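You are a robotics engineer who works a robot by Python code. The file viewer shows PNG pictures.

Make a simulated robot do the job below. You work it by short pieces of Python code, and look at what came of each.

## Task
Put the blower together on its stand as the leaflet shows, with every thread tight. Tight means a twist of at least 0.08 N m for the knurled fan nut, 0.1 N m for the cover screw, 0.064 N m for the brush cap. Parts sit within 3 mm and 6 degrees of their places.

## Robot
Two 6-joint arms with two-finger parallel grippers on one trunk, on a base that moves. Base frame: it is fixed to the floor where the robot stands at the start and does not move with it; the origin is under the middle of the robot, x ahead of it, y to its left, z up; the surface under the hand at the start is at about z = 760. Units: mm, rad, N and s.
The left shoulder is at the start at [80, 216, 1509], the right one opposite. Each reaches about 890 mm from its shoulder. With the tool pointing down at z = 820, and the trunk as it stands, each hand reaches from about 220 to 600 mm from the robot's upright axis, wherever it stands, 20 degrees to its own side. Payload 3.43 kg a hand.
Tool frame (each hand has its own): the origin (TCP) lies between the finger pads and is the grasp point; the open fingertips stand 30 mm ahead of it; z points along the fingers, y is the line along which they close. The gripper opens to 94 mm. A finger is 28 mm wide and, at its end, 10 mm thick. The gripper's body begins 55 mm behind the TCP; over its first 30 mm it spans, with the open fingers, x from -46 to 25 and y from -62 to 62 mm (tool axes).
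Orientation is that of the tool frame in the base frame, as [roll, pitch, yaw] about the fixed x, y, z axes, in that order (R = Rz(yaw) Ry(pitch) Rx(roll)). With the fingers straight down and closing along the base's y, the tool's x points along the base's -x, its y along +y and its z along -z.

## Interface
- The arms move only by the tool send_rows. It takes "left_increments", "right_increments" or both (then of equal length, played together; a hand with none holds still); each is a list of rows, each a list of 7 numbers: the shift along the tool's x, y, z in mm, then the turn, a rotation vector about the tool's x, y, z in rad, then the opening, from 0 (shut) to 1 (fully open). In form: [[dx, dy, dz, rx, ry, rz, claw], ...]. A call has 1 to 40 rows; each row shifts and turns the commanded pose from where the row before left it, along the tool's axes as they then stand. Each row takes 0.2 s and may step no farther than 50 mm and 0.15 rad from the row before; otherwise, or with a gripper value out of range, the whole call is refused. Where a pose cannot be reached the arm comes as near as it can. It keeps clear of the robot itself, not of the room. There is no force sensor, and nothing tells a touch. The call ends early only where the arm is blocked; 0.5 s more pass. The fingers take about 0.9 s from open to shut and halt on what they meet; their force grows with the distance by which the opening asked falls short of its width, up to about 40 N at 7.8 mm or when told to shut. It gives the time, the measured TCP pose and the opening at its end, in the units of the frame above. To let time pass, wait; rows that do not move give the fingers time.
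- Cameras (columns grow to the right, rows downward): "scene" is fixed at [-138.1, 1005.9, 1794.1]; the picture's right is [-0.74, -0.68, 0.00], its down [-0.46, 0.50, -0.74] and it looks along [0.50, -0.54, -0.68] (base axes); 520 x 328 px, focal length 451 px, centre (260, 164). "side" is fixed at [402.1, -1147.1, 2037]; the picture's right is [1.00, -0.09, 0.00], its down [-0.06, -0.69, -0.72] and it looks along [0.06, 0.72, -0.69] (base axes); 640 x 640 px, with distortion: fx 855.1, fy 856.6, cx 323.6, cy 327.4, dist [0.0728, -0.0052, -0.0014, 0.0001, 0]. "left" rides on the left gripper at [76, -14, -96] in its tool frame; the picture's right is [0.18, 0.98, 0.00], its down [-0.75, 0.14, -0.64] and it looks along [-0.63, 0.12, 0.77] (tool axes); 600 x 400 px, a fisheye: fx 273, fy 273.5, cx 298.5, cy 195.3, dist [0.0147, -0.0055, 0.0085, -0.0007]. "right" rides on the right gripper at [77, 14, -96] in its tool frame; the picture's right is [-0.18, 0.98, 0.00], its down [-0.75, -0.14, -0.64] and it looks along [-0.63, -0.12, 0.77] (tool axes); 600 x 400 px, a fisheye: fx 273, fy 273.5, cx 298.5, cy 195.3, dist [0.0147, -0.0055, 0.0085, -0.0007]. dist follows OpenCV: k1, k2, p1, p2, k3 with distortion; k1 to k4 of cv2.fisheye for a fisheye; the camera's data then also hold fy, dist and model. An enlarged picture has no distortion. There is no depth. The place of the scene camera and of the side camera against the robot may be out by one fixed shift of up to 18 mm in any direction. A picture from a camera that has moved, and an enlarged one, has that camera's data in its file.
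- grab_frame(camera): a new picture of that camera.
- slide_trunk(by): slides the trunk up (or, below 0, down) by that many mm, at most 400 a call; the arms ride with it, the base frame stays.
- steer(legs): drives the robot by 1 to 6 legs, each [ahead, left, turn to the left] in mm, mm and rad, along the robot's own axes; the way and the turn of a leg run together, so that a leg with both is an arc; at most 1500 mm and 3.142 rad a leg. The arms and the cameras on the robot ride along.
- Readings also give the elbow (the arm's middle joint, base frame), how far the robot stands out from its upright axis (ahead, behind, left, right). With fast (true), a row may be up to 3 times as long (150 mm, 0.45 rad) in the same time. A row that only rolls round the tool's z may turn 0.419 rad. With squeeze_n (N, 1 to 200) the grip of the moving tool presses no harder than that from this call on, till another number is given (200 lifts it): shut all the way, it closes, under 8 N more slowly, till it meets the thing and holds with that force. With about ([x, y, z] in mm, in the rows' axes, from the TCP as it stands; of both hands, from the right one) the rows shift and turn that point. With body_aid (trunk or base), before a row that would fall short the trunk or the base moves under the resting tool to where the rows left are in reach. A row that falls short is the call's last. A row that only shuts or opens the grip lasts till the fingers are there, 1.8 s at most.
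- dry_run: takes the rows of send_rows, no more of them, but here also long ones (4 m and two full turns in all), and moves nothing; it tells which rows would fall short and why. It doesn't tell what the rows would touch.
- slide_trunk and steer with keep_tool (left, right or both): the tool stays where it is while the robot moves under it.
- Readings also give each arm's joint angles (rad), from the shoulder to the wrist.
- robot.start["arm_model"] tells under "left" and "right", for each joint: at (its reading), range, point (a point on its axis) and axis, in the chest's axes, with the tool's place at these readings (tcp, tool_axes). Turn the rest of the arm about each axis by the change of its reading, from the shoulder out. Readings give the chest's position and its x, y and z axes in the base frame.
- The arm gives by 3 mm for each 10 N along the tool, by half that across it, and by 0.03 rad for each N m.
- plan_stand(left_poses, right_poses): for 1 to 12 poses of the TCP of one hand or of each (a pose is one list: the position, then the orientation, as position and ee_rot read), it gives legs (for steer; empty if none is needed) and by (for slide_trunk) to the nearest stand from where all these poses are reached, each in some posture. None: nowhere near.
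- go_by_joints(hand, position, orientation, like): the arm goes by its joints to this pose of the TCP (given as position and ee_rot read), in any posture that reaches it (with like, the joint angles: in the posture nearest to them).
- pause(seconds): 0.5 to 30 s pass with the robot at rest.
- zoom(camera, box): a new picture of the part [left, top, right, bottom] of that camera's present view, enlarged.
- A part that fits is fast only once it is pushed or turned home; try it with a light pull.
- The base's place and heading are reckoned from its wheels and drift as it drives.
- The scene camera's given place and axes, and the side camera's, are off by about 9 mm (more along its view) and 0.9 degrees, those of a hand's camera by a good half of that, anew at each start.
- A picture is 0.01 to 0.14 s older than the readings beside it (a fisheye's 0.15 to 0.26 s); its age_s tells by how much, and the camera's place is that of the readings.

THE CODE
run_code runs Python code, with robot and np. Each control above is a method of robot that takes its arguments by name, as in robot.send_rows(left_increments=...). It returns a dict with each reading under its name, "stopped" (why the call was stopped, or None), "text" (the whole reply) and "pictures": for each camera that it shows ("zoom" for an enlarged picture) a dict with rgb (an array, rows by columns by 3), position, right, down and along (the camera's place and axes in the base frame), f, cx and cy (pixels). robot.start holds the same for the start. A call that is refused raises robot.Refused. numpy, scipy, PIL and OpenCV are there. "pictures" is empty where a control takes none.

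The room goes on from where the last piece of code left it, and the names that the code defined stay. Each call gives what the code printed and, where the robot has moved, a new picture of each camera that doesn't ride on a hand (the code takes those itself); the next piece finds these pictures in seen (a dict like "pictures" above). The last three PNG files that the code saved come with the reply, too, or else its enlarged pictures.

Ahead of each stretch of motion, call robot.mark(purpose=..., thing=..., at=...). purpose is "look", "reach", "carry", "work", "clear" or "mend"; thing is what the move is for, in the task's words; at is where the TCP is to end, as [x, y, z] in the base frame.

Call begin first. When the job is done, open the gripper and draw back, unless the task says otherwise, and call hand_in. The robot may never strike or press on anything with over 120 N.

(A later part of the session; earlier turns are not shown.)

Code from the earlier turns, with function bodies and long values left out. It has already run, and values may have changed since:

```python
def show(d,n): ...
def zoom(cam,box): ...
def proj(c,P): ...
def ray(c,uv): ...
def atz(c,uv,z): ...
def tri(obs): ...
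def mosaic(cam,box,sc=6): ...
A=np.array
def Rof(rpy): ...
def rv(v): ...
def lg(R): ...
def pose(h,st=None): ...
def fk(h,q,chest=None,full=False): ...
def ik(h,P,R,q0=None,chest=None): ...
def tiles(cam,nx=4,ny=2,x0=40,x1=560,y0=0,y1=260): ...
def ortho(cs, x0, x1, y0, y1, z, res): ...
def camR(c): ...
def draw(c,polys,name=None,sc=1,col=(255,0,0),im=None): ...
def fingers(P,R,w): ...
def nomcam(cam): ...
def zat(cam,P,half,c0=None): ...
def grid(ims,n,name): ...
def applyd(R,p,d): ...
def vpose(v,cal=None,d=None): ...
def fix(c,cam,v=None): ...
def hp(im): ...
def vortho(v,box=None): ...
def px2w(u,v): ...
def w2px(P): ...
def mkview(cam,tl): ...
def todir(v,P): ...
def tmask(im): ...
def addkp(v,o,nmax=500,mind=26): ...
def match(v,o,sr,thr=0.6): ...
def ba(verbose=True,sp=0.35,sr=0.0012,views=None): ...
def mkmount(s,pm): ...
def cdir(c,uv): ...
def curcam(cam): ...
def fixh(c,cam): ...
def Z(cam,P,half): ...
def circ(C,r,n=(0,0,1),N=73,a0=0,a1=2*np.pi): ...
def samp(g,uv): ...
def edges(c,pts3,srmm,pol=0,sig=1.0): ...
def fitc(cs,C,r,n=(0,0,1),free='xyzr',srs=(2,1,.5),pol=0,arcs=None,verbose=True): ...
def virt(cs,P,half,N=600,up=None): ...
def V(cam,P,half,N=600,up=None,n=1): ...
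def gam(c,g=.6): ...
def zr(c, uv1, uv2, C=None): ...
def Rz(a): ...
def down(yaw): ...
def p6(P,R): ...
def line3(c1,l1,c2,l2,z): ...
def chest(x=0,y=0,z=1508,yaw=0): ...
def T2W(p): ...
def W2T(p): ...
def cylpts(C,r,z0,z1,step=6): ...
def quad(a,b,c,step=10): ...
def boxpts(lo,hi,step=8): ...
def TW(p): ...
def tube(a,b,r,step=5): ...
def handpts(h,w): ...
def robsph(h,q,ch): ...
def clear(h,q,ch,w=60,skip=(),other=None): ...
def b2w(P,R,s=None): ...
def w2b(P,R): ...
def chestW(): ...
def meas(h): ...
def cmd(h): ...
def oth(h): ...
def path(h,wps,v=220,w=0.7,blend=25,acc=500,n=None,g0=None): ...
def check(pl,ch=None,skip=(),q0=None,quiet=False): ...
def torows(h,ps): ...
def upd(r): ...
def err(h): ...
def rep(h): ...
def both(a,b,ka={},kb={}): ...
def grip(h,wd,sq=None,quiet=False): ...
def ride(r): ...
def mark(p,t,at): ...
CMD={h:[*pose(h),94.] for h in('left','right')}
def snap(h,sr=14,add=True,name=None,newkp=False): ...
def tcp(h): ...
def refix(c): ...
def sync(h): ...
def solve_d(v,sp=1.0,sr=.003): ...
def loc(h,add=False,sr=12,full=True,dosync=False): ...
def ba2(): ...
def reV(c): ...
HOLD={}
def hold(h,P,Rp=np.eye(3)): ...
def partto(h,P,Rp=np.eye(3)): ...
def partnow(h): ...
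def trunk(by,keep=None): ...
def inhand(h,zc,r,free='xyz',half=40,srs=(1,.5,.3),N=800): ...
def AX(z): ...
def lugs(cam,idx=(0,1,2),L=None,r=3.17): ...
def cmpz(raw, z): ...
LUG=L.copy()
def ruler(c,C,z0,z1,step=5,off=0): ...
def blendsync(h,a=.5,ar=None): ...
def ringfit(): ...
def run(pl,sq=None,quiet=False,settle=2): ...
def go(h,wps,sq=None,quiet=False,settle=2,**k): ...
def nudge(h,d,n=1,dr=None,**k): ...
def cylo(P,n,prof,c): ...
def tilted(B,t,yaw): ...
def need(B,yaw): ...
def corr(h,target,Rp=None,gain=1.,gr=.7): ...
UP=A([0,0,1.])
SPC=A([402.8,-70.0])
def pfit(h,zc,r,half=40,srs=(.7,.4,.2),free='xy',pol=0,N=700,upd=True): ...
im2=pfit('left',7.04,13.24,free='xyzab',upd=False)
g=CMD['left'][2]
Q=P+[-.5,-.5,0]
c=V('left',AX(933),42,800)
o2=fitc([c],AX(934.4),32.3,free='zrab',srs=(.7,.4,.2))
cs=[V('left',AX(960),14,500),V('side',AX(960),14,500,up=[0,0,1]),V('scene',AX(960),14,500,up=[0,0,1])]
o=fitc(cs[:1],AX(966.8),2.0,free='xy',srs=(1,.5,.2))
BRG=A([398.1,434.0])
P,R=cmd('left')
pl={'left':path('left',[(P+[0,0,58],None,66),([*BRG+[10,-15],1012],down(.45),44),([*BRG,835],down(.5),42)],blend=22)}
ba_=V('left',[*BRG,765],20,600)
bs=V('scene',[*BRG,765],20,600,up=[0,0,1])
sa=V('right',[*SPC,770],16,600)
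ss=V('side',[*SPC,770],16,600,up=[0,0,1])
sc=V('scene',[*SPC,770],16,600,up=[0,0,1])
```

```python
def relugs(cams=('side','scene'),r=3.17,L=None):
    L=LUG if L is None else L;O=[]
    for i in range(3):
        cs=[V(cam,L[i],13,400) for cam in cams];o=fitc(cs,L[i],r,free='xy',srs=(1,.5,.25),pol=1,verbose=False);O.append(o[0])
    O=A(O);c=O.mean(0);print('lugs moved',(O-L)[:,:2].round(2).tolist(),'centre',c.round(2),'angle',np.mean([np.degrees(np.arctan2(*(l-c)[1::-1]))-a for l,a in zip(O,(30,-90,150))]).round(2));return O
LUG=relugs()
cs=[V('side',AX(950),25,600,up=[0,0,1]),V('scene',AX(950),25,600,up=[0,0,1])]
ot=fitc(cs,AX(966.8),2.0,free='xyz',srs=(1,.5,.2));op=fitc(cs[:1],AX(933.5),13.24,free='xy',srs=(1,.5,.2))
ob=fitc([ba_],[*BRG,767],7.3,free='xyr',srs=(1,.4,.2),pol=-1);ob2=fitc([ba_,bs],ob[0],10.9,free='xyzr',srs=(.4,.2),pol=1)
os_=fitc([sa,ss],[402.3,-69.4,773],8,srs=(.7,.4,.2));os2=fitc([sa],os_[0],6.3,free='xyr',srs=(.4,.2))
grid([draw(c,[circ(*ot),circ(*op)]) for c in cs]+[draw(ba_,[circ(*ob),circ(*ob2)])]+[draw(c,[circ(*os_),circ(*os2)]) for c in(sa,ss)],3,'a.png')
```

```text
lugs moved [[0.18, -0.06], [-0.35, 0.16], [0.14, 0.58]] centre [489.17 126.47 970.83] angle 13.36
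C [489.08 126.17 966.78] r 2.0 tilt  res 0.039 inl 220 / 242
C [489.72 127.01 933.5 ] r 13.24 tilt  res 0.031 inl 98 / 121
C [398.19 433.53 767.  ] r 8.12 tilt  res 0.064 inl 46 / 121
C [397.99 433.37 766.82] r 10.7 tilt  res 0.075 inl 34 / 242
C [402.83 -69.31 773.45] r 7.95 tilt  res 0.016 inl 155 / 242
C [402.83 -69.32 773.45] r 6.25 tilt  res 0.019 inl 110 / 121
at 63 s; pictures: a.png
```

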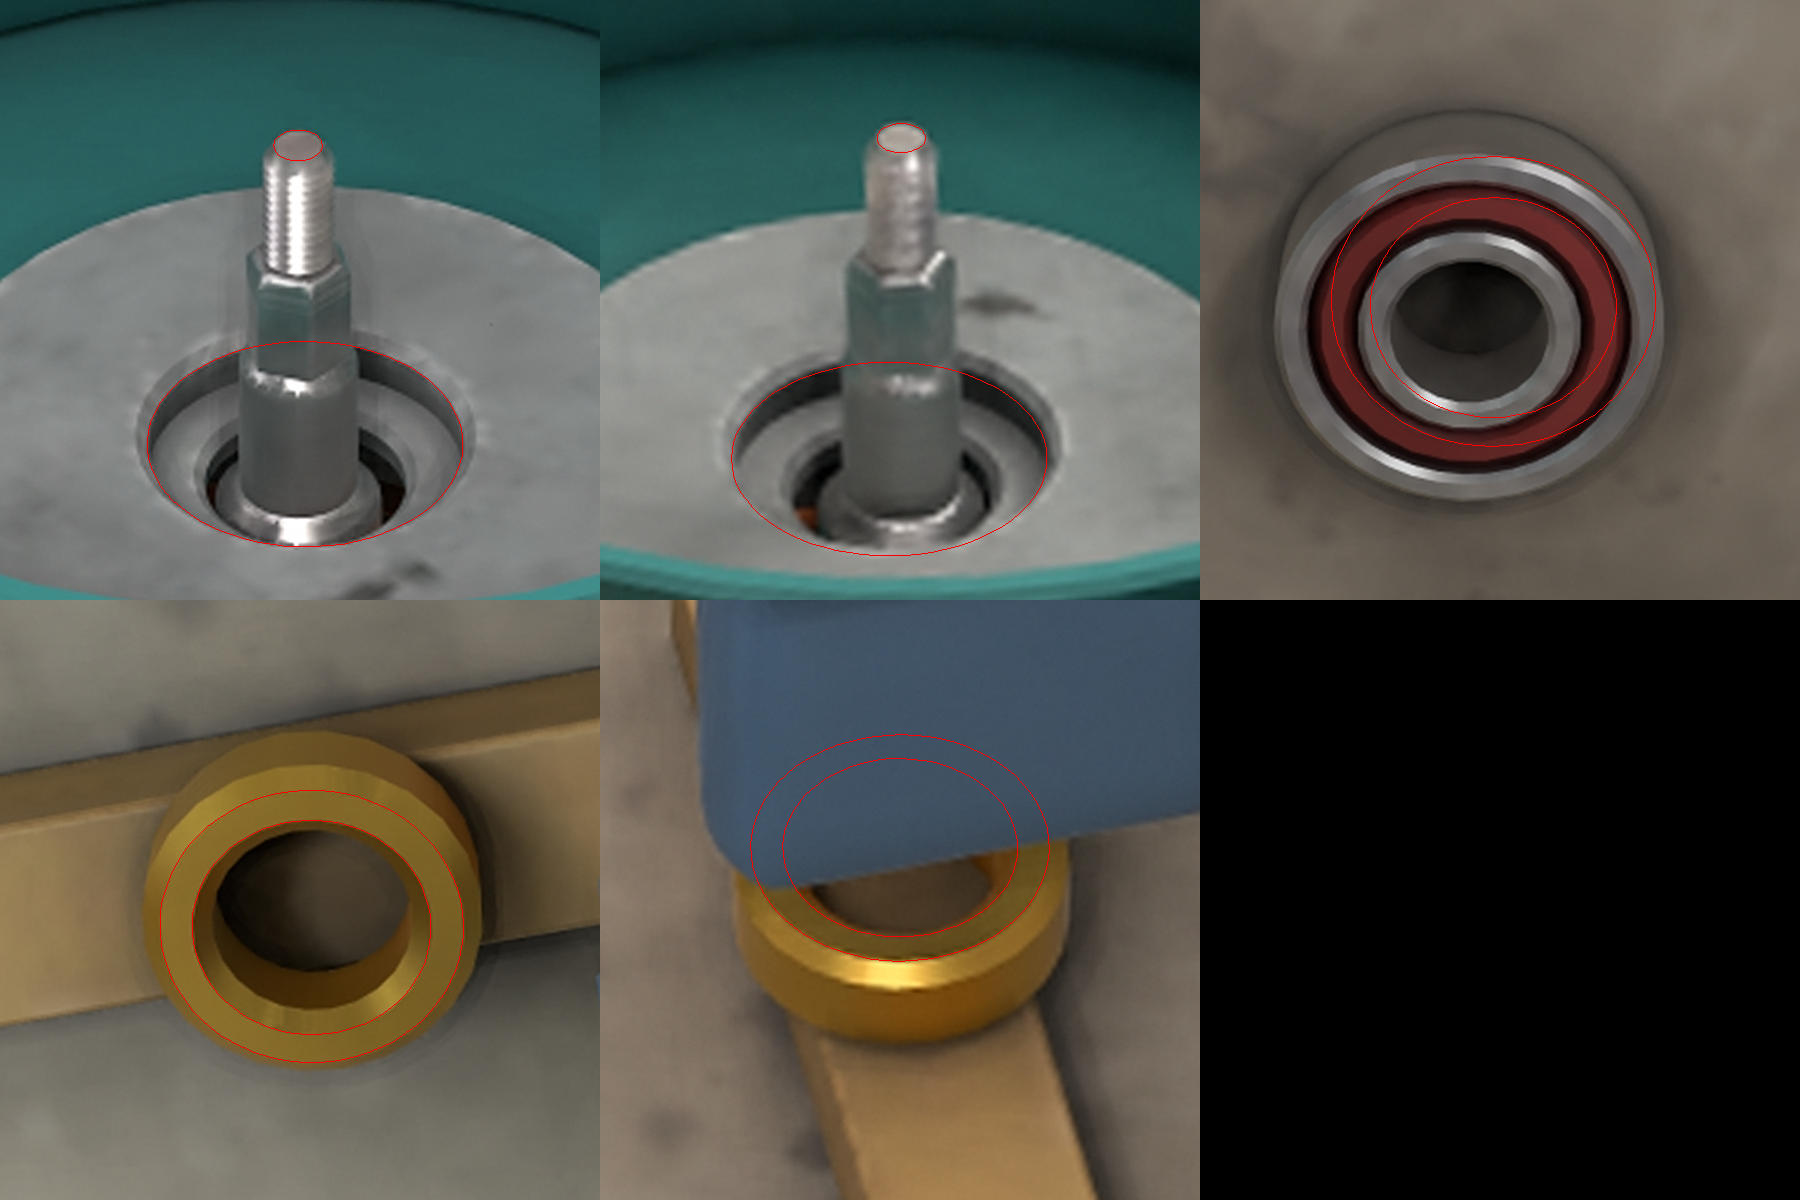

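```python
HC=A([489.17,126.45,971.8])
C=atz(ba_,(270,328),767);ob=fitc([ba_],C,7.3,free='xyr',srs=(.5,.3,.2),pol=-1);ob2=fitc([ba_,bs],ob[0],10.7,free='xyzr',srs=(.4,.2),pol=1)
BRG=ob[0][:2].copy();SPC=A([402.83,-69.31])
blendsync('left',.8,.5);blendsync('right',.8,.5)
pl={'left':path('left',[([*BRG,793.2],down(.5),36)],v=70),'right':path('right',[([*SPC,799],down(.24),28)],v=70)}
run(pl);loc('left');loc('right')
grid([V('left',[*BRG,765],30,600),V('right',[*SPC,770],30,600),draw(ba_,[circ(*ob),circ(*ob2)])],3,'a.png')
```

```text
C [400.42 433.31 767.  ] r 7.32 tilt  res 0.052 inl 119 / 121
C [400.63 433.45 766.49] r 10.89 tilt  res 0.057 inl 161 / 242
left t 64.6 pos [401.3 431.5 792.7] err [ 0.9 -1.8 -0.5] [-4.  0.  0.] w 35.9 q [ 0.74 -0.1   0.    1.32  0.   -1.22 -0.24] chest z 1505.9
right t 64.6 pos [403.9 -69.9 798. ] err [ 1.1 -0.6 -1. ] [-2. -4.  1.] w 28.2 q [-0.51 -0.22  0.    1.45 -0.   -1.23  0.27] chest z 1505.9
loc left (210, 0.14, array([0.02, 0.02, 0.02])) d [-0.44  0.33  0.34] [-2.1 -0.1  0.6] tcp [400.73 432.84 793.81] -cmd [ 0.31 -0.46  0.61] [-4.1  0.5 -0.5]
loc right (95, 0.13, array([0.03, 0.03, 0.02])) d [-0.31 -0.58  0.93] [-1.5  0.1 -1.1] tcp [403.28 -69.29 798.87] -cmd [ 0.45  0.02 -0.13] [-2.2 -3.   0.1]
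at 65 s; pictures: scene, side, a.png
```

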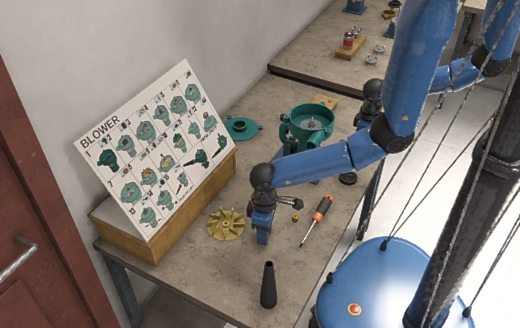

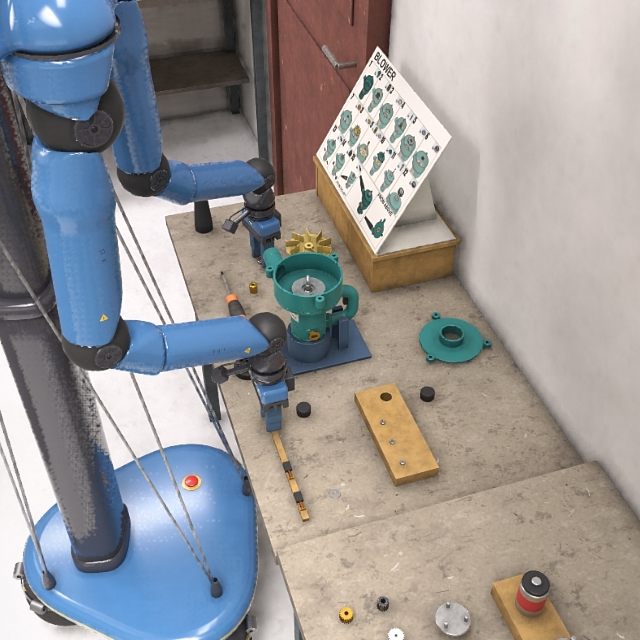

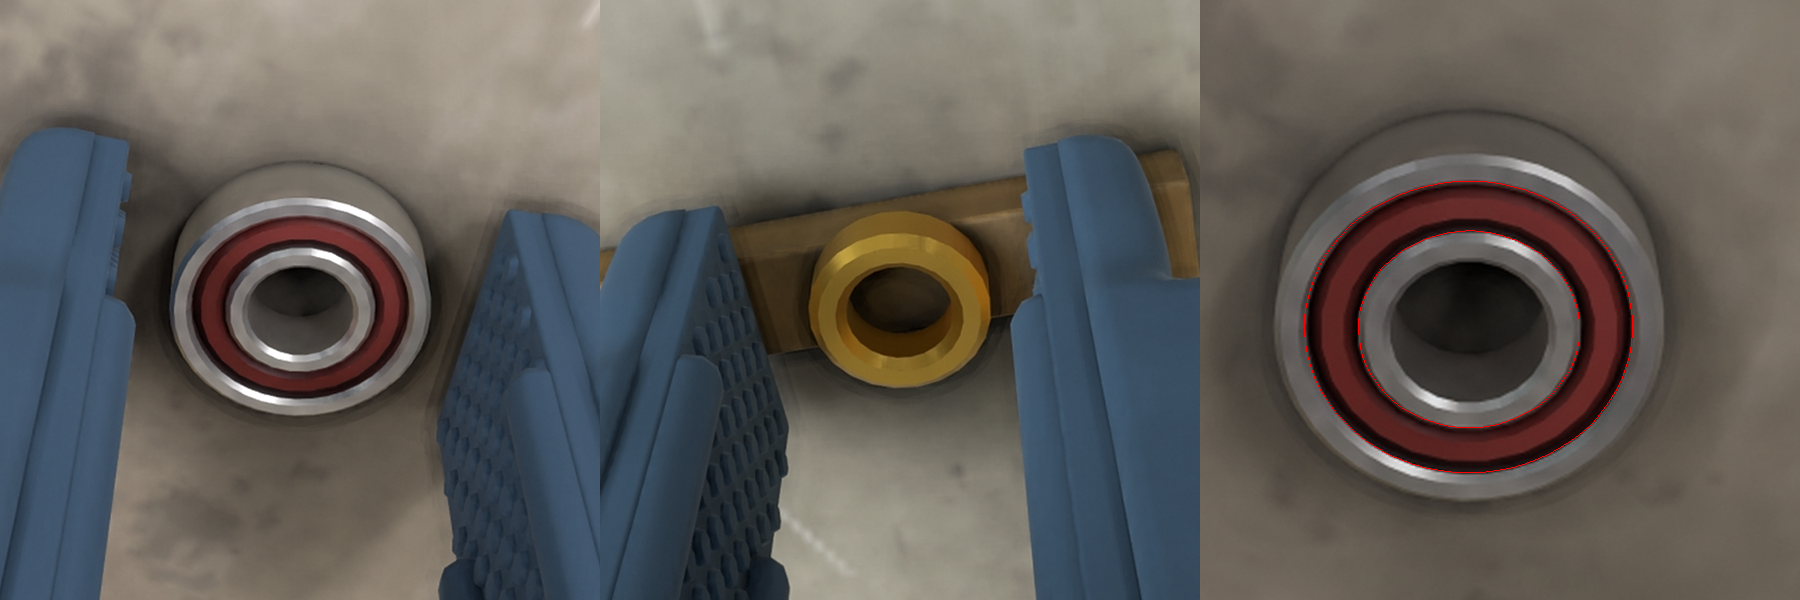

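```python
Pl,Rl=cmd('left');Pr,Rr=cmd('right');Pl=Pl+[-.2,.4,-.9];Pr=Pr+[-.3,0,-.2]
run({'left':[(Pl,Rl,30),(Pl,Rl,24),(Pl,Rl,18),(Pl,Rl,18)],'right':[(Pr,Rr,22),(Pr,Rr,16),(Pr,Rr,11),(Pr,Rr,11)]},settle=3)
loc('left');loc('right')
c1=V('left',[*BRG,765],20,600);ob=fitc([c1],[*BRG,767],7.32,free='xy',srs=(1,.4,.2),pol=-1);hold('left',ob[0]-[0,0,8])
c2=V('right',[*SPC,770],16,600);os_=fitc([c2],[*SPC,773.45],6.25,free='xy',srs=(.8,.4,.2));os_=fitc([c2],os_[0],7.95,free='xy',srs=(.3,.2));hold('right',os_[0]-[0,0,6])
blendsync('left',.6);blendsync('right',.6)
SHF=A([489.1,126.2])
P1,R1=partto('left',[*SHF,987],Rz(-.65));P2,_=partto('left',[*SHF,971.5],Rz(-.65))
Pl=cmd('left')[0]
pl={'left':path('left',[(Pl+[0,0,20],None,None),([415,385,1021],Rz(-.15)@cmd('left')[1],None),(P1,R1,None),(P2,None,None)],blend=10)};q,e=check(pl)
for p,R,g in pl['left']:
    b=p+R@HOLD['left'][0]-HC;print(int(np.hypot(*b[:2])),int(b[2]),end=' | ')
grid([draw(c1,[circ(*ob)]),draw(c2,[circ(*os_)])],2,'a.png')
```

```text
left t 67.5 pos [400.7 433.9 793.1] err [0.5 0.2 0.8] [-2. -1.  0.] w 23.7 q [ 0.74 -0.1   0.    1.31  0.   -1.21 -0.24] chest z 1505.9
right t 67.5 pos [404.4 -69.7 798.1] err [ 1.9 -0.4 -0.7] [-2. -4.  0.] w 16.4 q [-0.51 -0.22  0.    1.45 -0.   -1.23  0.27] chest z 1505.9
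loc left (209, 0.14, array([0.02, 0.02, 0.02])) d [ 0.5  -0.79 -1.21] [-1.7  0.5 -0.4] tcp [400.98 433.78 792.5 ] -cmd [0.75 0.07 0.2 ] [-3.8  0.4 -0.3]
loc right (100, 0.12, array([0.02, 0.03, 0.02])) d [-0.5   0.22  0.4 ] [ 0.3 -0.4  0. ] tcp [403.65 -69.14 799.  ] -cmd [1.12 0.17 0.2 ] [-1.8 -1.8 -1.4]
C [400.87 433.72 767.  ] r 7.32 tilt  res 0.044 inl 113 / 121
hold left [ 0.06  0.11 33.5 ] [ 0.002 -0.003 -1.   ]
C [403.18 -69.41 773.45] r 6.25 tilt  res 0.017 inl 97 / 121
C [403.19 -69.41 773.45] r 7.95 tilt  res 0.019 inl 73 / 121
hold right [ 0.56 -0.09 31.55] [-0.001 -0.002 -1.   ]
left rows 15 ikerr (0.0, 14) margin (0.05, 5) dq 0.17 q [-0.37 -0.08  0.    1.98  0.   -1.9   0.22] {'housing': (19, 11), 'shaft': (9, 14), 'table': (12, 0)}
319 -204 | 316 -178 | 306 -139 | 297 -99 | 287 -59 | 277 -19 | 263 14 | 223 15 | 182 15 | 141 15 | 100 15 | 59 15 | 19 15 | 0 8 | 0 0 |
at 68 s; pictures: scene, side, a.png
```

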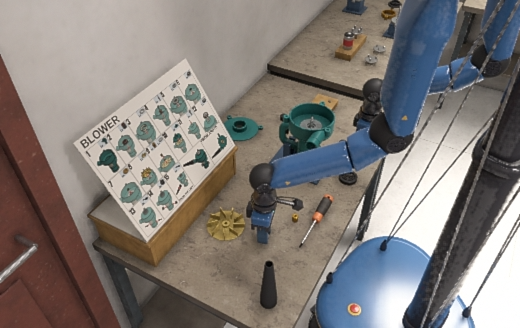

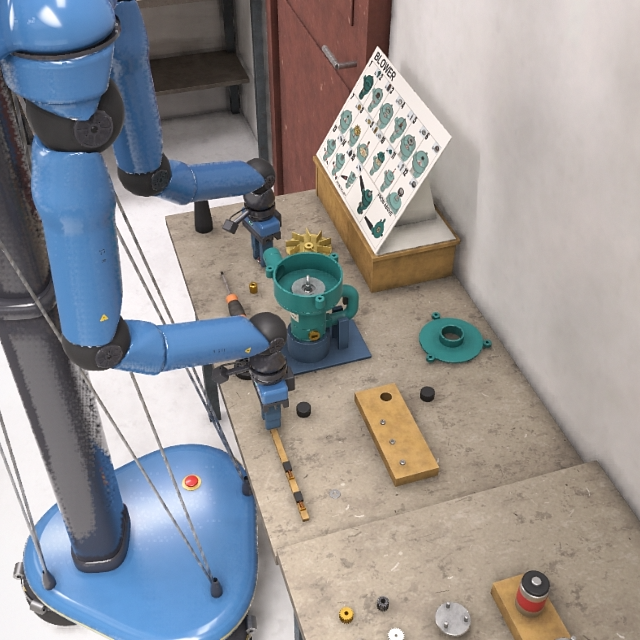

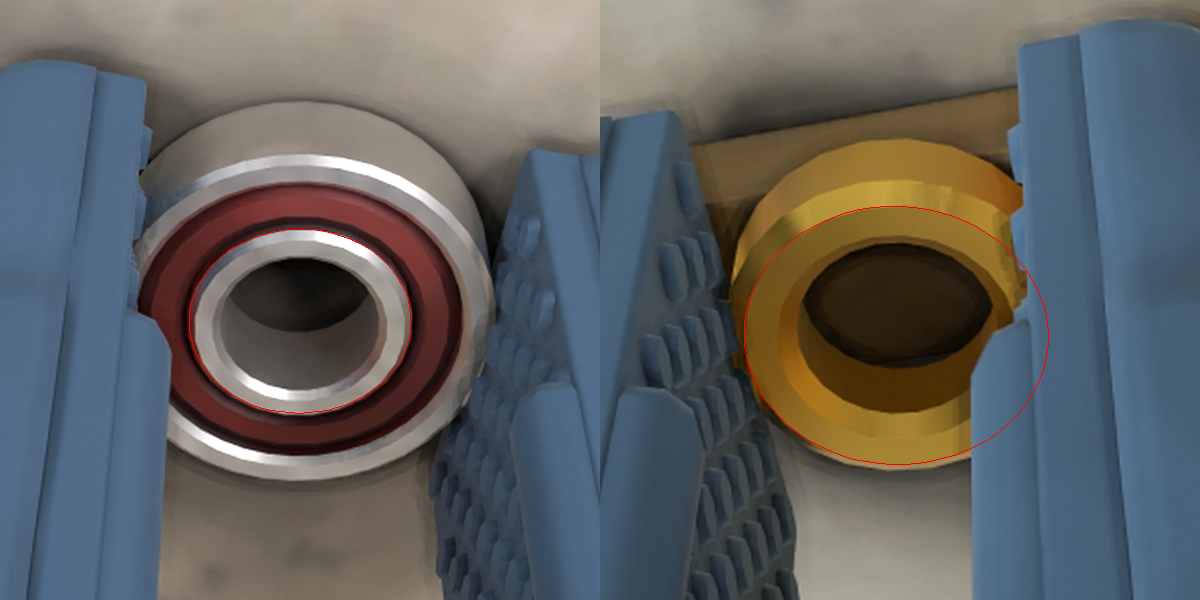

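```python
mark('carry','ball bearing',AX(964));run(pl)
loc('left');im=pfit('left',8,7.32,half=22,free='xyz',pol=-1,upd=False)
def step(h,target,n=UP,v=40,first=2,gain=1):
    P1,R1=corr(h,target,n);P0=cmd(h)[0];ax=(P1-P0)@UP*UP
    return go(h,[(P1-ax+ax/max(np.linalg.norm(ax),1e-6)*min(first,np.linalg.norm(ax)),R1,None),(P1,None,None)],v=v,blend=1)
step('left',[*SHF,948],v=30,first=1)
loc('left');im2=pfit('left',8,7.32,half=22,free='xyzab',pol=-1,upd=False)
c=V('left',AX(960),14,700);o=fitc([c],[*SHF,966.8],2.0,free='xy',srs=(1,.5,.2))
grid([im,im2],2,'a.png')
```

```text
left t 71.0 pos [ 488.3  125.7 1001.9] err [-0.9 -0.5 -3.1] [ 6. -2.  0.] w 23.7 q [-0.38 -0.08  0.    1.97 -0.   -1.89  0.22] chest z 1505.9
loc left (294, 0.12, array([0.03, 0.03, 0.01])) d [-0.51 -2.02  0.9 ] [ 1.1 -0.2 -1. ] tcp [ 487.95  125.5  1003.1 ] -cmd [-1.28 -0.68 -1.9 ] [ 7.  -0.1 -0.2]
C [487.29 125.62 978.57] r 7.32 tilt  res 0.029 inl 106 / 121
  shift [-0.53 -0.08  0.96] part-axis [ -1.87  -0.77 970.57] n [-0.    -0.007  1.   ]
left t 72.8 pos [490.  124.5 980.6] err [-0.5 -2.3 -2.8] [ 6. -8.  1.] w 23.7 q [-0.37 -0.09  0.    1.92  0.   -1.82  0.22] chest z 1505.9
loc left (233, 0.14, array([0.03, 0.04, 0.02])) d [-0.17  0.48  0.37] [-1.7 -0.   0.4] tcp [489.   125.71 982.05] -cmd [-1.5  -1.08 -1.34] [ 5.2 -6.4 -0.1]
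C [492.57 126.02 951.53] r 7.32 tilt [-0.083  0.038] res 0.036 inl 84 / 121
  shift [ 3.53  0.29 -5.02] part-axis [  3.45  -0.43 943.53] n [-0.09   0.038  0.999]
C [488.82 126.22 966.8 ] r 2.0 tilt  res 0.019 inl 121 / 121
at 73 s; pictures: scene, side, a.png
```

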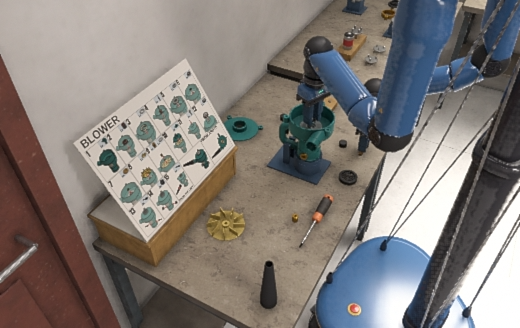

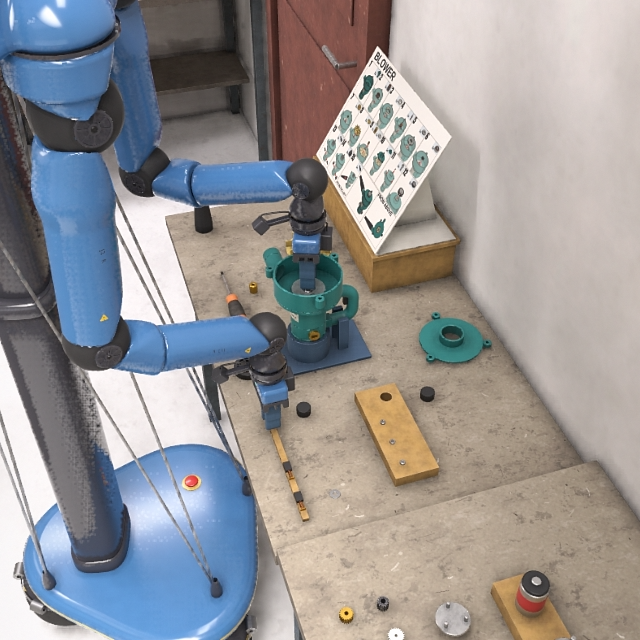

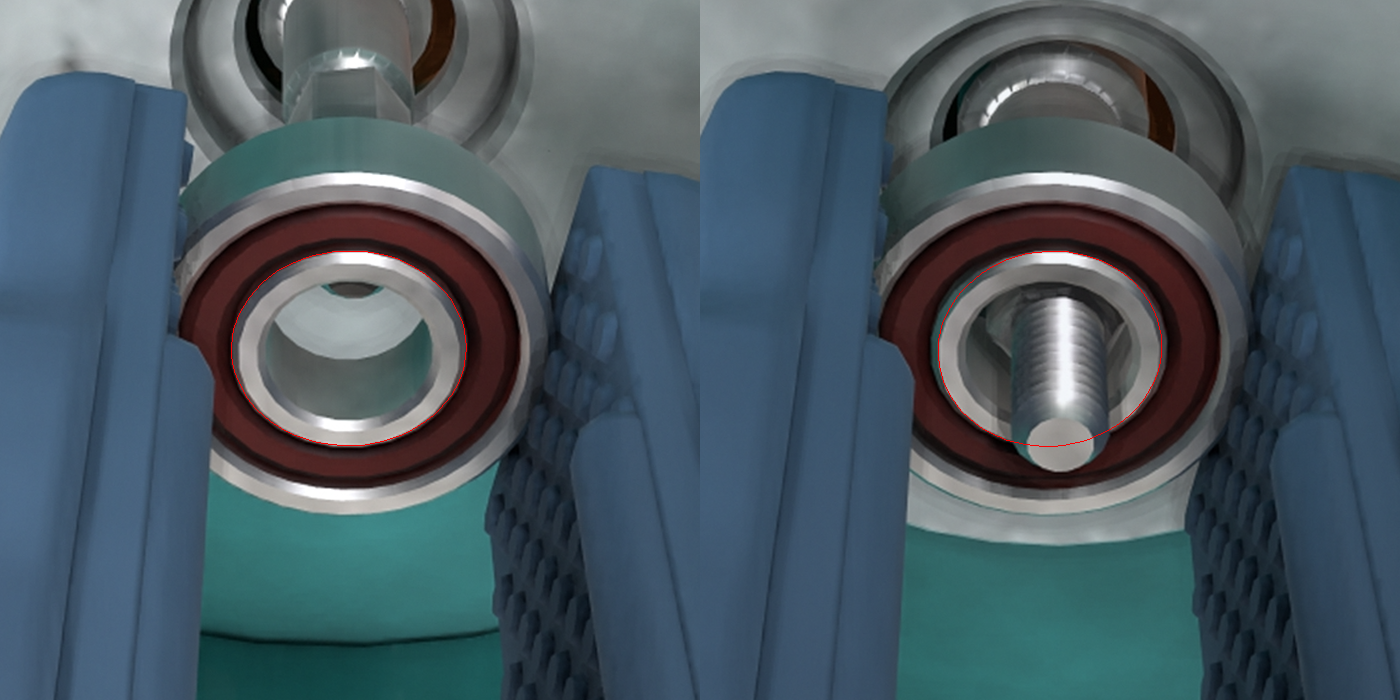

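```python
P,R=cmd('left');g=CMD['left'][2];Q=P+[-.05,.5,0]
run({'left':[(Q-[0,0,z_],R,g) for z_ in(.5,2,4,6.5,9.5,12)]})
loc('left');im2=pfit('left',8,7.32,half=22,free='xy',pol=-1,upd=False)
c=V('left',AX(960),14,700);o=fitc([c],[*SHF,966.8],2.0,free='xy',srs=(1,.5,.2))
grid([im2,V('side',AX(945),30,700,up=[0,0,1])],2,'a.png')
```

```text
left t 74.4 pos [489.8 125.7 970.2] err [-0.6 -1.6 -1.2] [ 6. -8.  1.] w 23.7 q [-0.37 -0.1   0.    1.88  0.   -1.78  0.22] chest z 1505.9
loc left (213, 0.13, array([0.04, 0.04, 0.02])) d [ 0.03 -0.82  0.83] [ 0.1 -0.7 -0.8] tcp [488.86 126.6  969.97] -cmd [-1.6  -0.69 -1.43] [ 5.1 -6.5 -0.2]
C [488.94 126.58 944.47] r 7.32 tilt  res 0.044 inl 96 / 121
  shift [ 0.05 -0.05  0.  ] part-axis [ -0.17   0.13 936.47] n [-0.006 -0.     1.   ]
C [488.8  126.29 966.8 ] r 2.0 tilt  res 0.025 inl 118 / 121
at 74 s; pictures: scene, side, a.png
```

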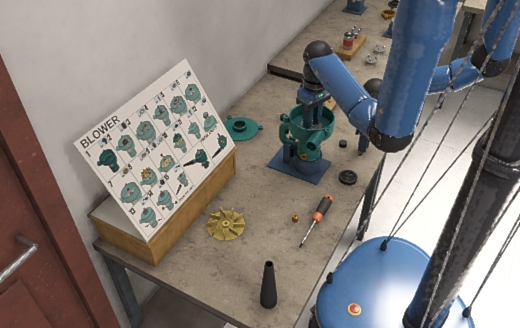

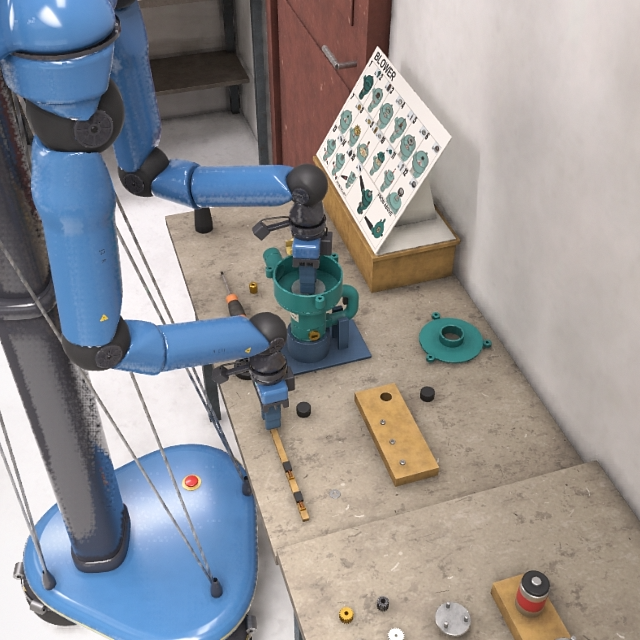

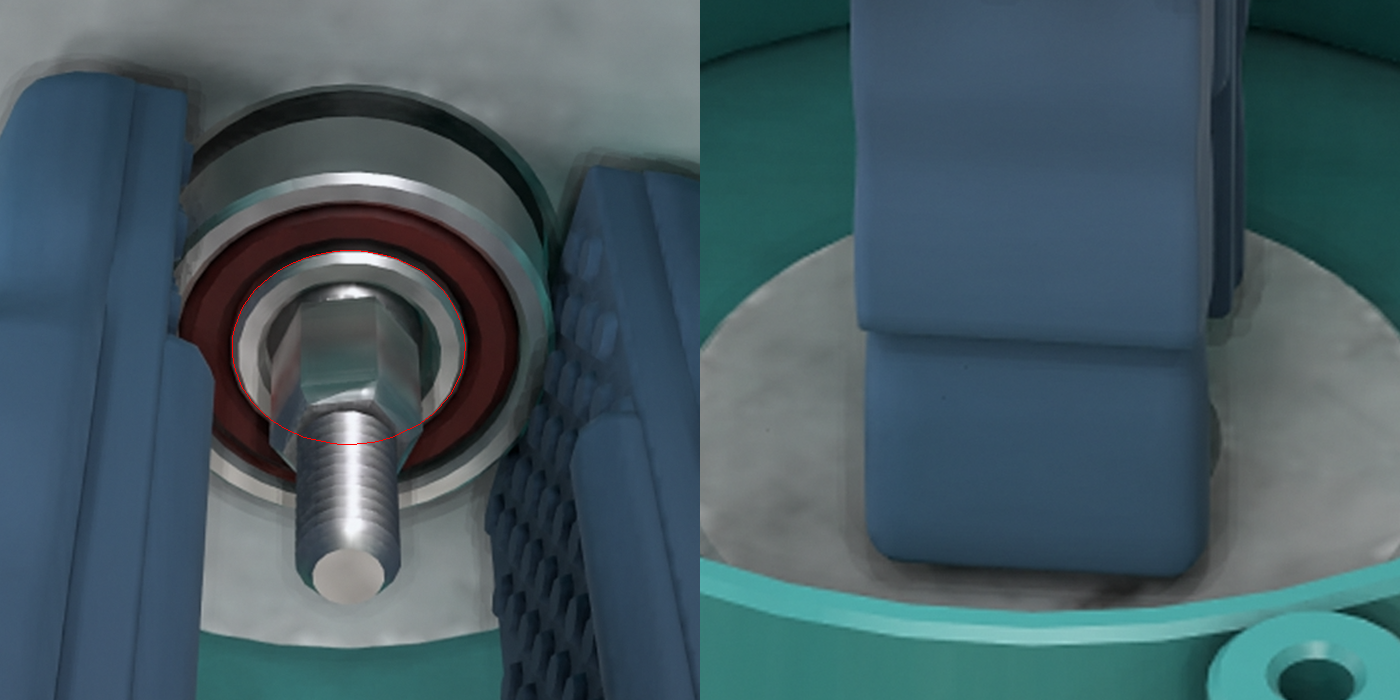

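```python
P,R=cmd('left');Q=P+[.55,.3,0];mark('work','ball bearing',Q-[0,0,7])
run({'left':[(Q-[0,0,z_],R,g) for z_ in(.5,1.8,3.2,4.6,6,7.5)]})
loc('left');im2=pfit('left',8,7.32,half=22,free='xy',pol=-1,upd=False)
c=V('left',AX(960),14,700);o=fitc([c],[*SHF,966.8],2.0,free='xy',srs=(1,.5,.2))
grid([im2,V('left',AX(935),42,700)],2,'a.png')
```

```text
left t 76.1 pos [491.1 127.4 966.8] err [ 0.1 -0.2  2.9] [ 8. -7. -1.] w 23.7 q [-0.37 -0.09  0.    1.87  0.   -1.77  0.22] chest z 1506.0
loc left (213, 0.13, array([0.03, 0.04, 0.02])) d [-0.08  0.32 -0.75] [-1.  -0.1  0.5] tcp [489.67 127.07 966.12] -cmd [-1.34 -0.52  2.22] [ 6.7 -5.  -0.8]
C [489.72 127.11 940.62] r 7.32 tilt  res 0.049 inl 92 / 121
  shift [ 0.05 -0.02  0.  ] part-axis [  0.59   0.68 932.62] n [-0.005 -0.002  1.   ]
C [489.67 127.03 966.8 ] r 2.0 tilt  res 0.03 inl 120 / 121
at 76 s; pictures: scene, side, a.png
```

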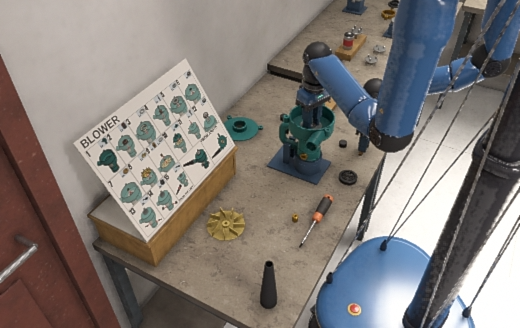

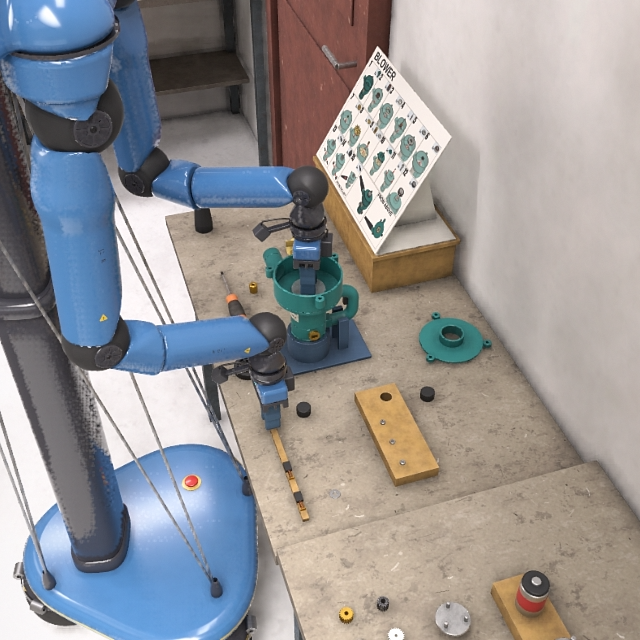

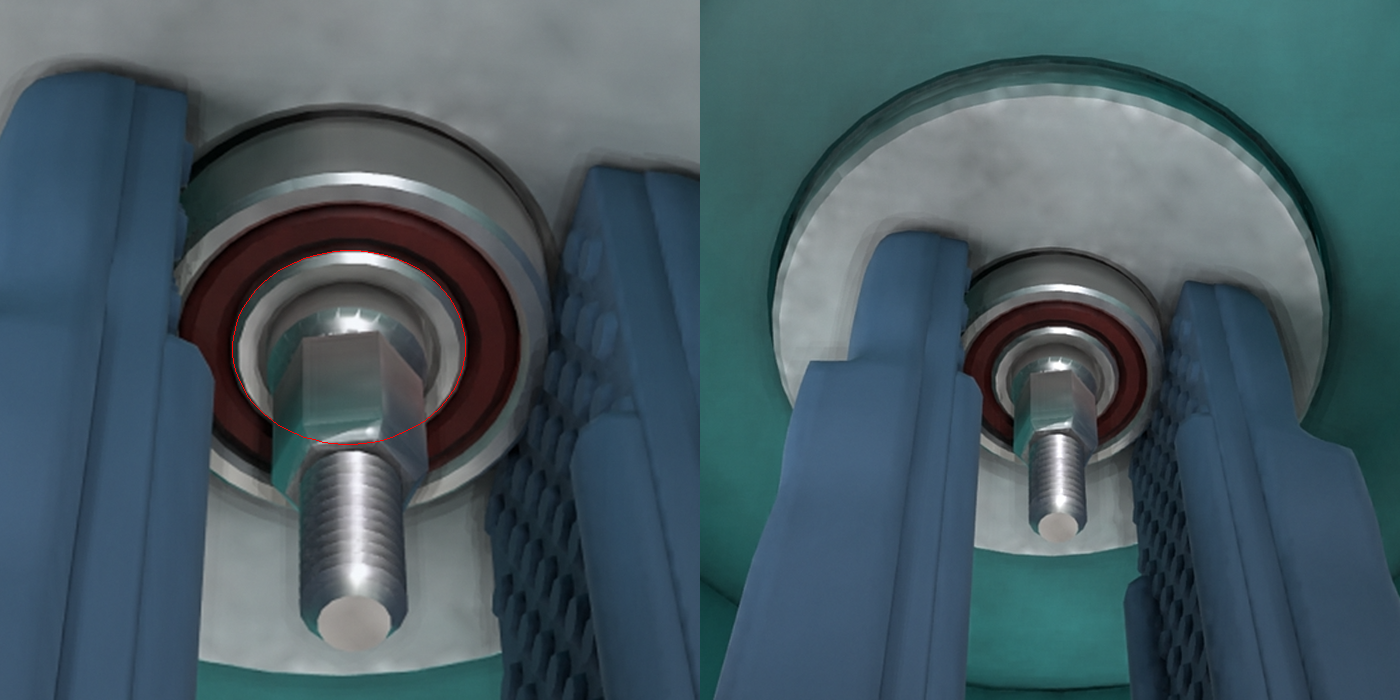

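```python
P,R=cmd('left')
run({'left':[(P-[0,0,z_],R,15) for z_ in(1.5,3,4.5)]})
loc('left');im2=pfit('left',8,7.32,half=22,free='xy',pol=-1,upd=False)
c=V('left',AX(960),14,700);o=fitc([c],[489.67,127.03,966.8],2.0,free='xy',srs=(1,.5,.2))
grid([im2,V('side',AX(940),25,700,up=[0,0,1])],2,'a.png')
```

```text
left t 77.2 pos [491.1 127.3 966.8] err [ 0.1 -0.3  7.4] [ 7. -5. -2.] w 23.7 q [-0.37 -0.09  0.    1.86  0.   -1.77  0.22] chest z 1508.3
loc left (210, 0.12, array([0.03, 0.04, 0.02])) d [-0.15  0.28 -0.64] [-1.  -0.5  0.5] tcp [489.65 126.92 966.13] -cmd [-1.35 -0.67  6.73] [ 7.6 -4.  -0.7]
C [489.67 126.99 940.63] r 7.32 tilt  res 0.05 inl 90 / 121
  shift [ 0.04 -0.02  0.  ] part-axis [  0.53   0.57 932.63] n [-0.004 -0.003  1.   ]
C [489.63 126.9  966.8 ] r 2.0 tilt  res 0.025 inl 119 / 121
at 77 s; pictures: scene, side, a.png
```

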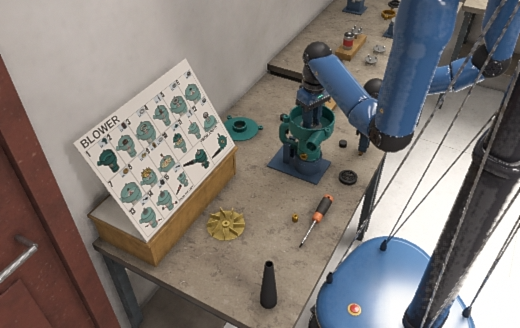

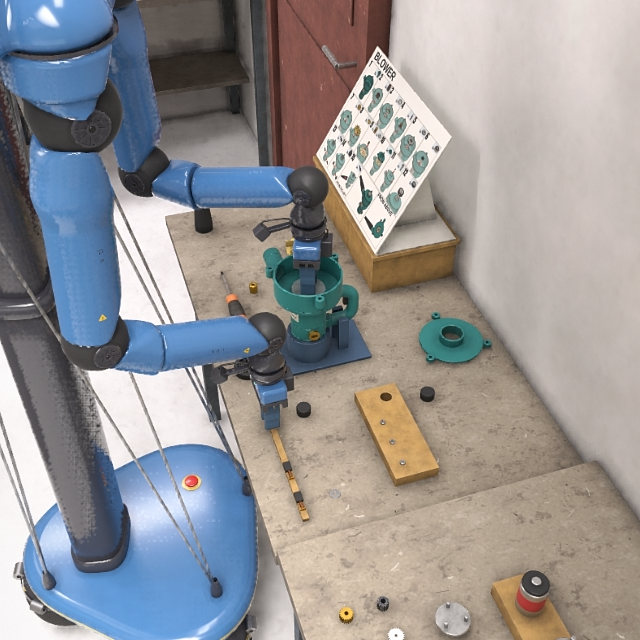

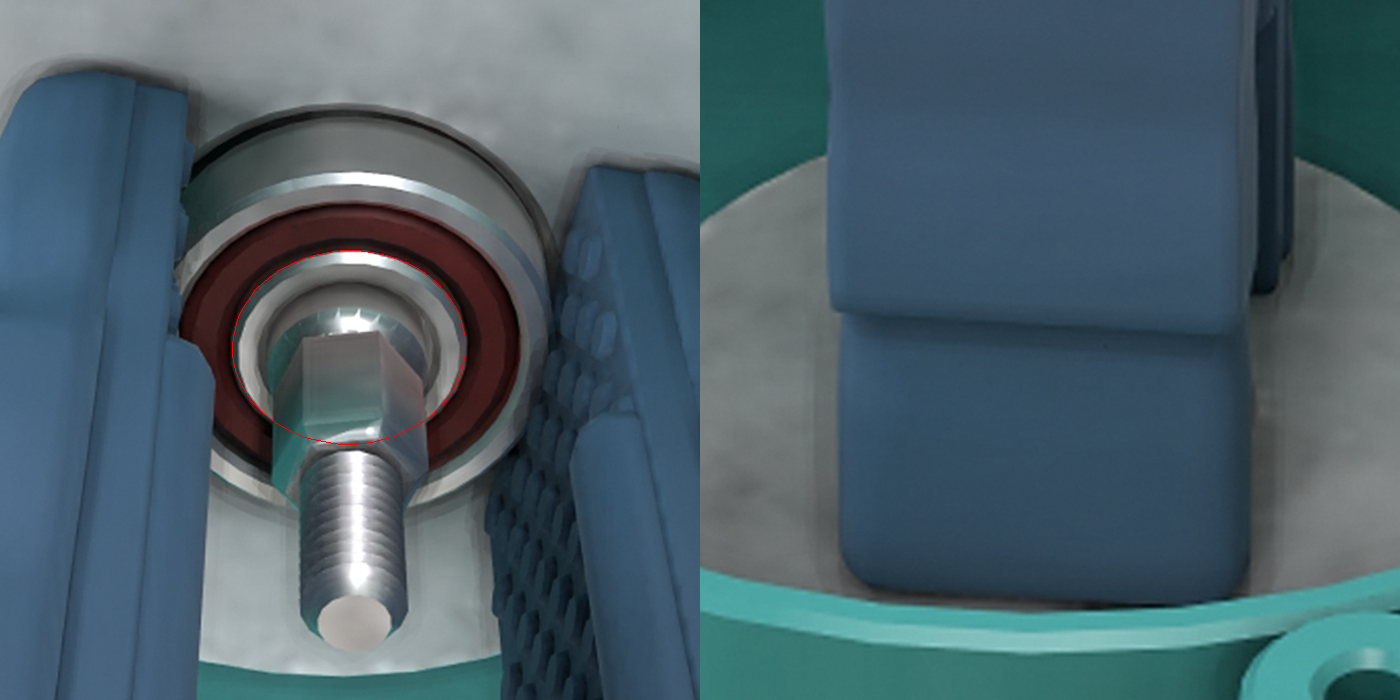

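```python
P,R=cmd('left');mark('clear','ball bearing',P+[0,0,10])
run({'left':[(P+[0,0,4],R,18),(P+[0,0,7.5],R,18),(P+[0,0,7.8],R,27),(P+[0,0,9],R,34)]})
loc('left');c=V('left',AX(940),22,800);o=fitc([c],[489.67,127.,940],7.32,free='z',srs=(2,1,.4,.2),pol=-1);o2=fitc([c],[489.67,127.,939],10.85,free='z',srs=(1.5,.7,.4,.2),pol=1)
draw(c,[circ(*o),circ(*o2)],'a.png')
```

```text
left t 78.5 pos [490.9 127.3 965.9] err [-0.1 -0.3 -2.5] [ 7. -4. -2.] w 33.9 q [-0.37 -0.09  0.    1.87  0.   -1.78  0.22] chest z 1507.2
loc left (213, 0.13, array([0.04, 0.04, 0.02])) d [-0.84 -0.4   0.39] [-0.4  0.3 -0.6] tcp [489.97 126.98 967.11] -cmd [-1.03 -0.61 -1.29] [ 7.8 -1.2 -0.8]
C [489.67 127.   937.03] r 7.32 tilt  res 0.088 inl 34 / 121
C [489.67 127.   937.42] r 10.85 tilt  res 0.105 inl 55 / 121
at 79 s; pictures: scene, side, a.png
```

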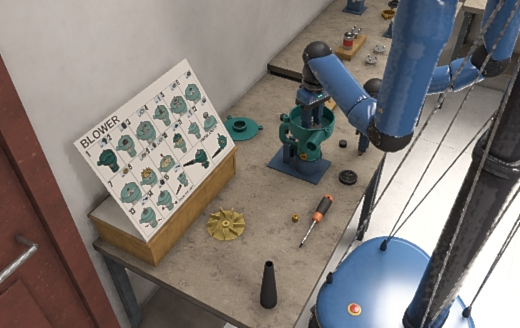

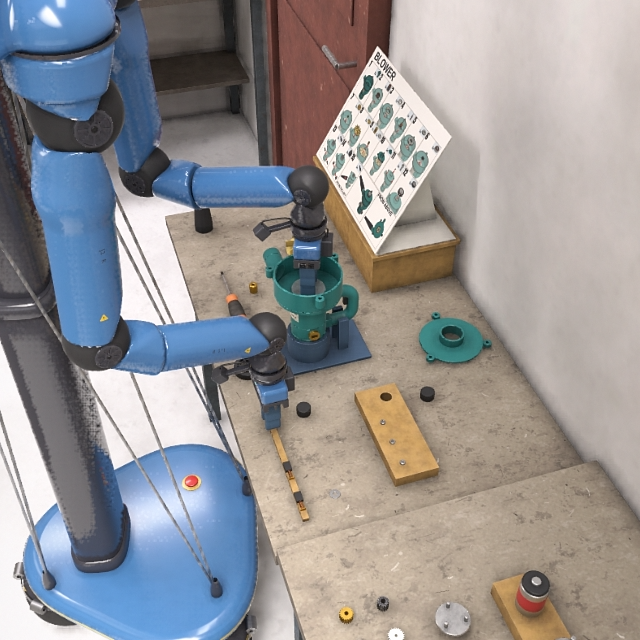

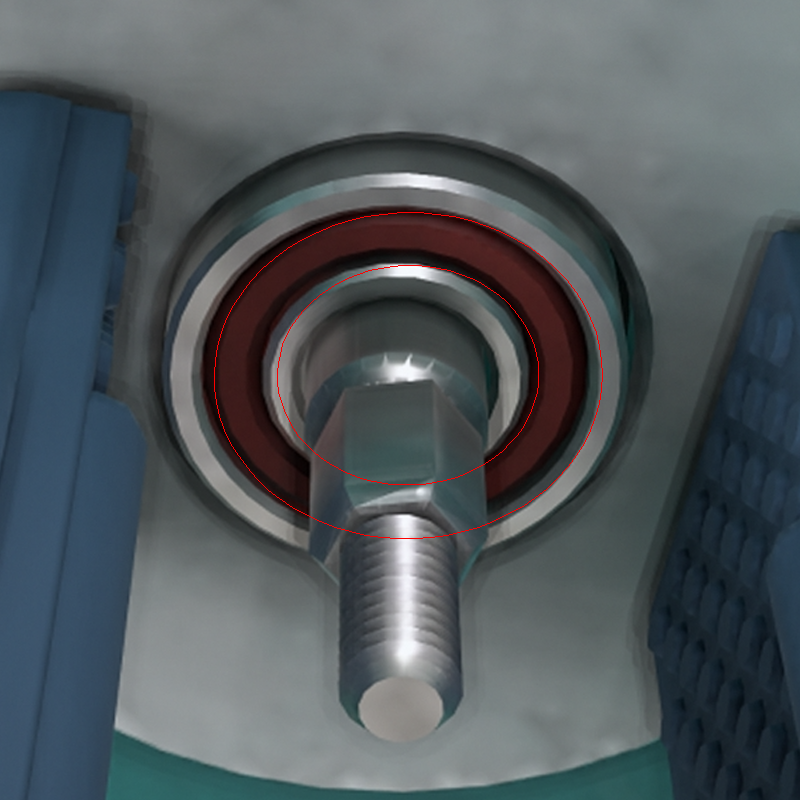

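```python
o=fitc([c],[489.2,126.3,938],10.85,free='xyz',srs=(.7,.4,.2),pol=1);o2=fitc([c],o[0],7.32,free='xy',srs=(.4,.2),pol=-1)
c2=V('left',AX(960),14,700);ot=fitc([c2],[489.3,126.5,966.8],2.0,free='xy',srs=(1,.5,.2));SHF=ot[0][:2]+[.2,0]
FAN=A([512.2,475.1])
blendsync('left',.6);P,R=cmd('left');Pr,Rr=cmd('right')
pL=path('left',[(P+[0,0,55],None,None),([*FAN+[-5,-20],1012],down(.2),36),([*FAN,850],down(.24),34)],blend=22)
P1,R1=partto('right',[*SHF,987],Rz(.45));P2,_=partto('right',[*SHF,971.5],Rz(.45))
pR=path('right',[(Pr+[0,0,20],None,None),([408,-58,1019],Rz(.1)@Rr,None),(P1,R1,None),(P2,None,None)],blend=10,n=15)
pl={'left':pL,'right':pR};q,e=check(pl)
for p,R,g in pl['right']:
    b=p+R@HOLD['right'][0]-HC;print(int(np.hypot(*b[:2])),int(b[2]),end=' | ')
draw(c,[circ(*o),circ(*o2)],'a.png')
```

```text
C [485.82 126.01 943.54] r 10.85 tilt  res 0.013 inl 108 / 121
C [485.8  125.99 943.54] r 7.32 tilt  res 0.05 inl 65 / 121
C [488.83 126.2  966.8 ] r 2.0 tilt  res 0.019 inl 121 / 121
left rows 15 ikerr (0.0, 14) margin (0.05, 5) dq 0.16 q [ 0.62  0.16  0.    1.21  0.   -1.37 -0.38] {'housing': (21, 3), 'leaflet': (58, 14), 'shaft': (11, 0)}
right rows 15 ikerr (0.0, 14) margin (0.07, 5) dq 0.13 q [-0.81  0.23  0.    1.6  -0.   -1.83  0.12] {'housing': (17, 10), 'shaft': (6, 14), 'table': (16, 0)}
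214 -197 | 213 -178 | 211 -145 | 209 -110 | 207 -74 | 205 -39 | 203 -3 | 185 15 | 150 15 | 114 15 | 78 15 | 43 15 | 11 15 | 0 6 | 0 0 |
at 79 s; pictures: a.png
```

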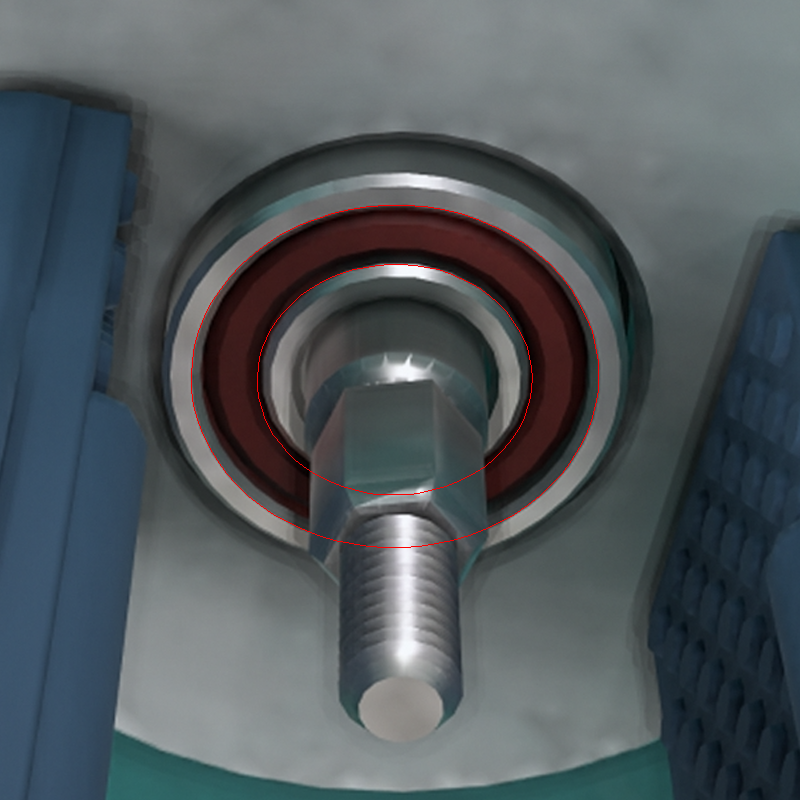

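```python
mark('carry','brass spacer',AX(970));run(pl)
loc('right');loc('left',add=True)
im=pfit('right',6,6.25,half=18,upd=False,srs=(.4,.2))
c=V('side',AX(945),30,700,up=[0,0,1]);o=fitc([c],[489.1,126.3,938.5],10.7,free='z',srs=(.7,.4,.2),pol=1)
fa=V('left',[*FAN,768],62,900);fh=V('left',[*FAN,768],15,900)
grid([im,draw(c,[circ(*o)])],2,'a.png');grid([fa,fh],2,'b.png')
```

```text
left t 82.2 pos [512.3 473.9 848.1] err [ 0.1 -1.2 -1.9] [-4. -5. -4.] w 34.6 q [ 0.63  0.16  0.    1.21  0.   -1.36 -0.39] chest z 1507.2
right t 82.2 pos [ 491.2  125.4 1002. ] err [ 1.9 -1.3 -1.1] [4. 3. 1.] w 16.4 q [-0.8   0.22  0.    1.61  0.   -1.83  0.12] chest z 1507.2
loc right (404, 0.12, array([0.03, 0.03, 0.01])) d [ 0.14 -1.13  0.94] [ 1.4 -0.7 -0.9] tcp [ 489.73  124.13 1002.36] -cmd [ 0.4  -2.52 -0.69] [6.2 3.6 2.3]
loc left (167, 0.11, array([0.03, 0.03, 0.02])) d [-1.22 -1.09 -0.46] [-0.1 -1.5 -0.1] tcp [511.74 474.36 849.61] -cmd [-0.46 -0.74 -0.39] [-2.9 -3.7 -5.4]
C [489.38 123.87 976.81] r 6.25 tilt  res 0.014 inl 101 / 121
  shift [0.03 0.04 0.  ] part-axis [  0.19  -2.54 970.81] n [ 0.004 -0.006  1.   ]
C [489.1  126.3  937.75] r 10.7 tilt  res 0.059 inl 67 / 121
at 82 s; pictures: scene, side, a.png, b.png
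```

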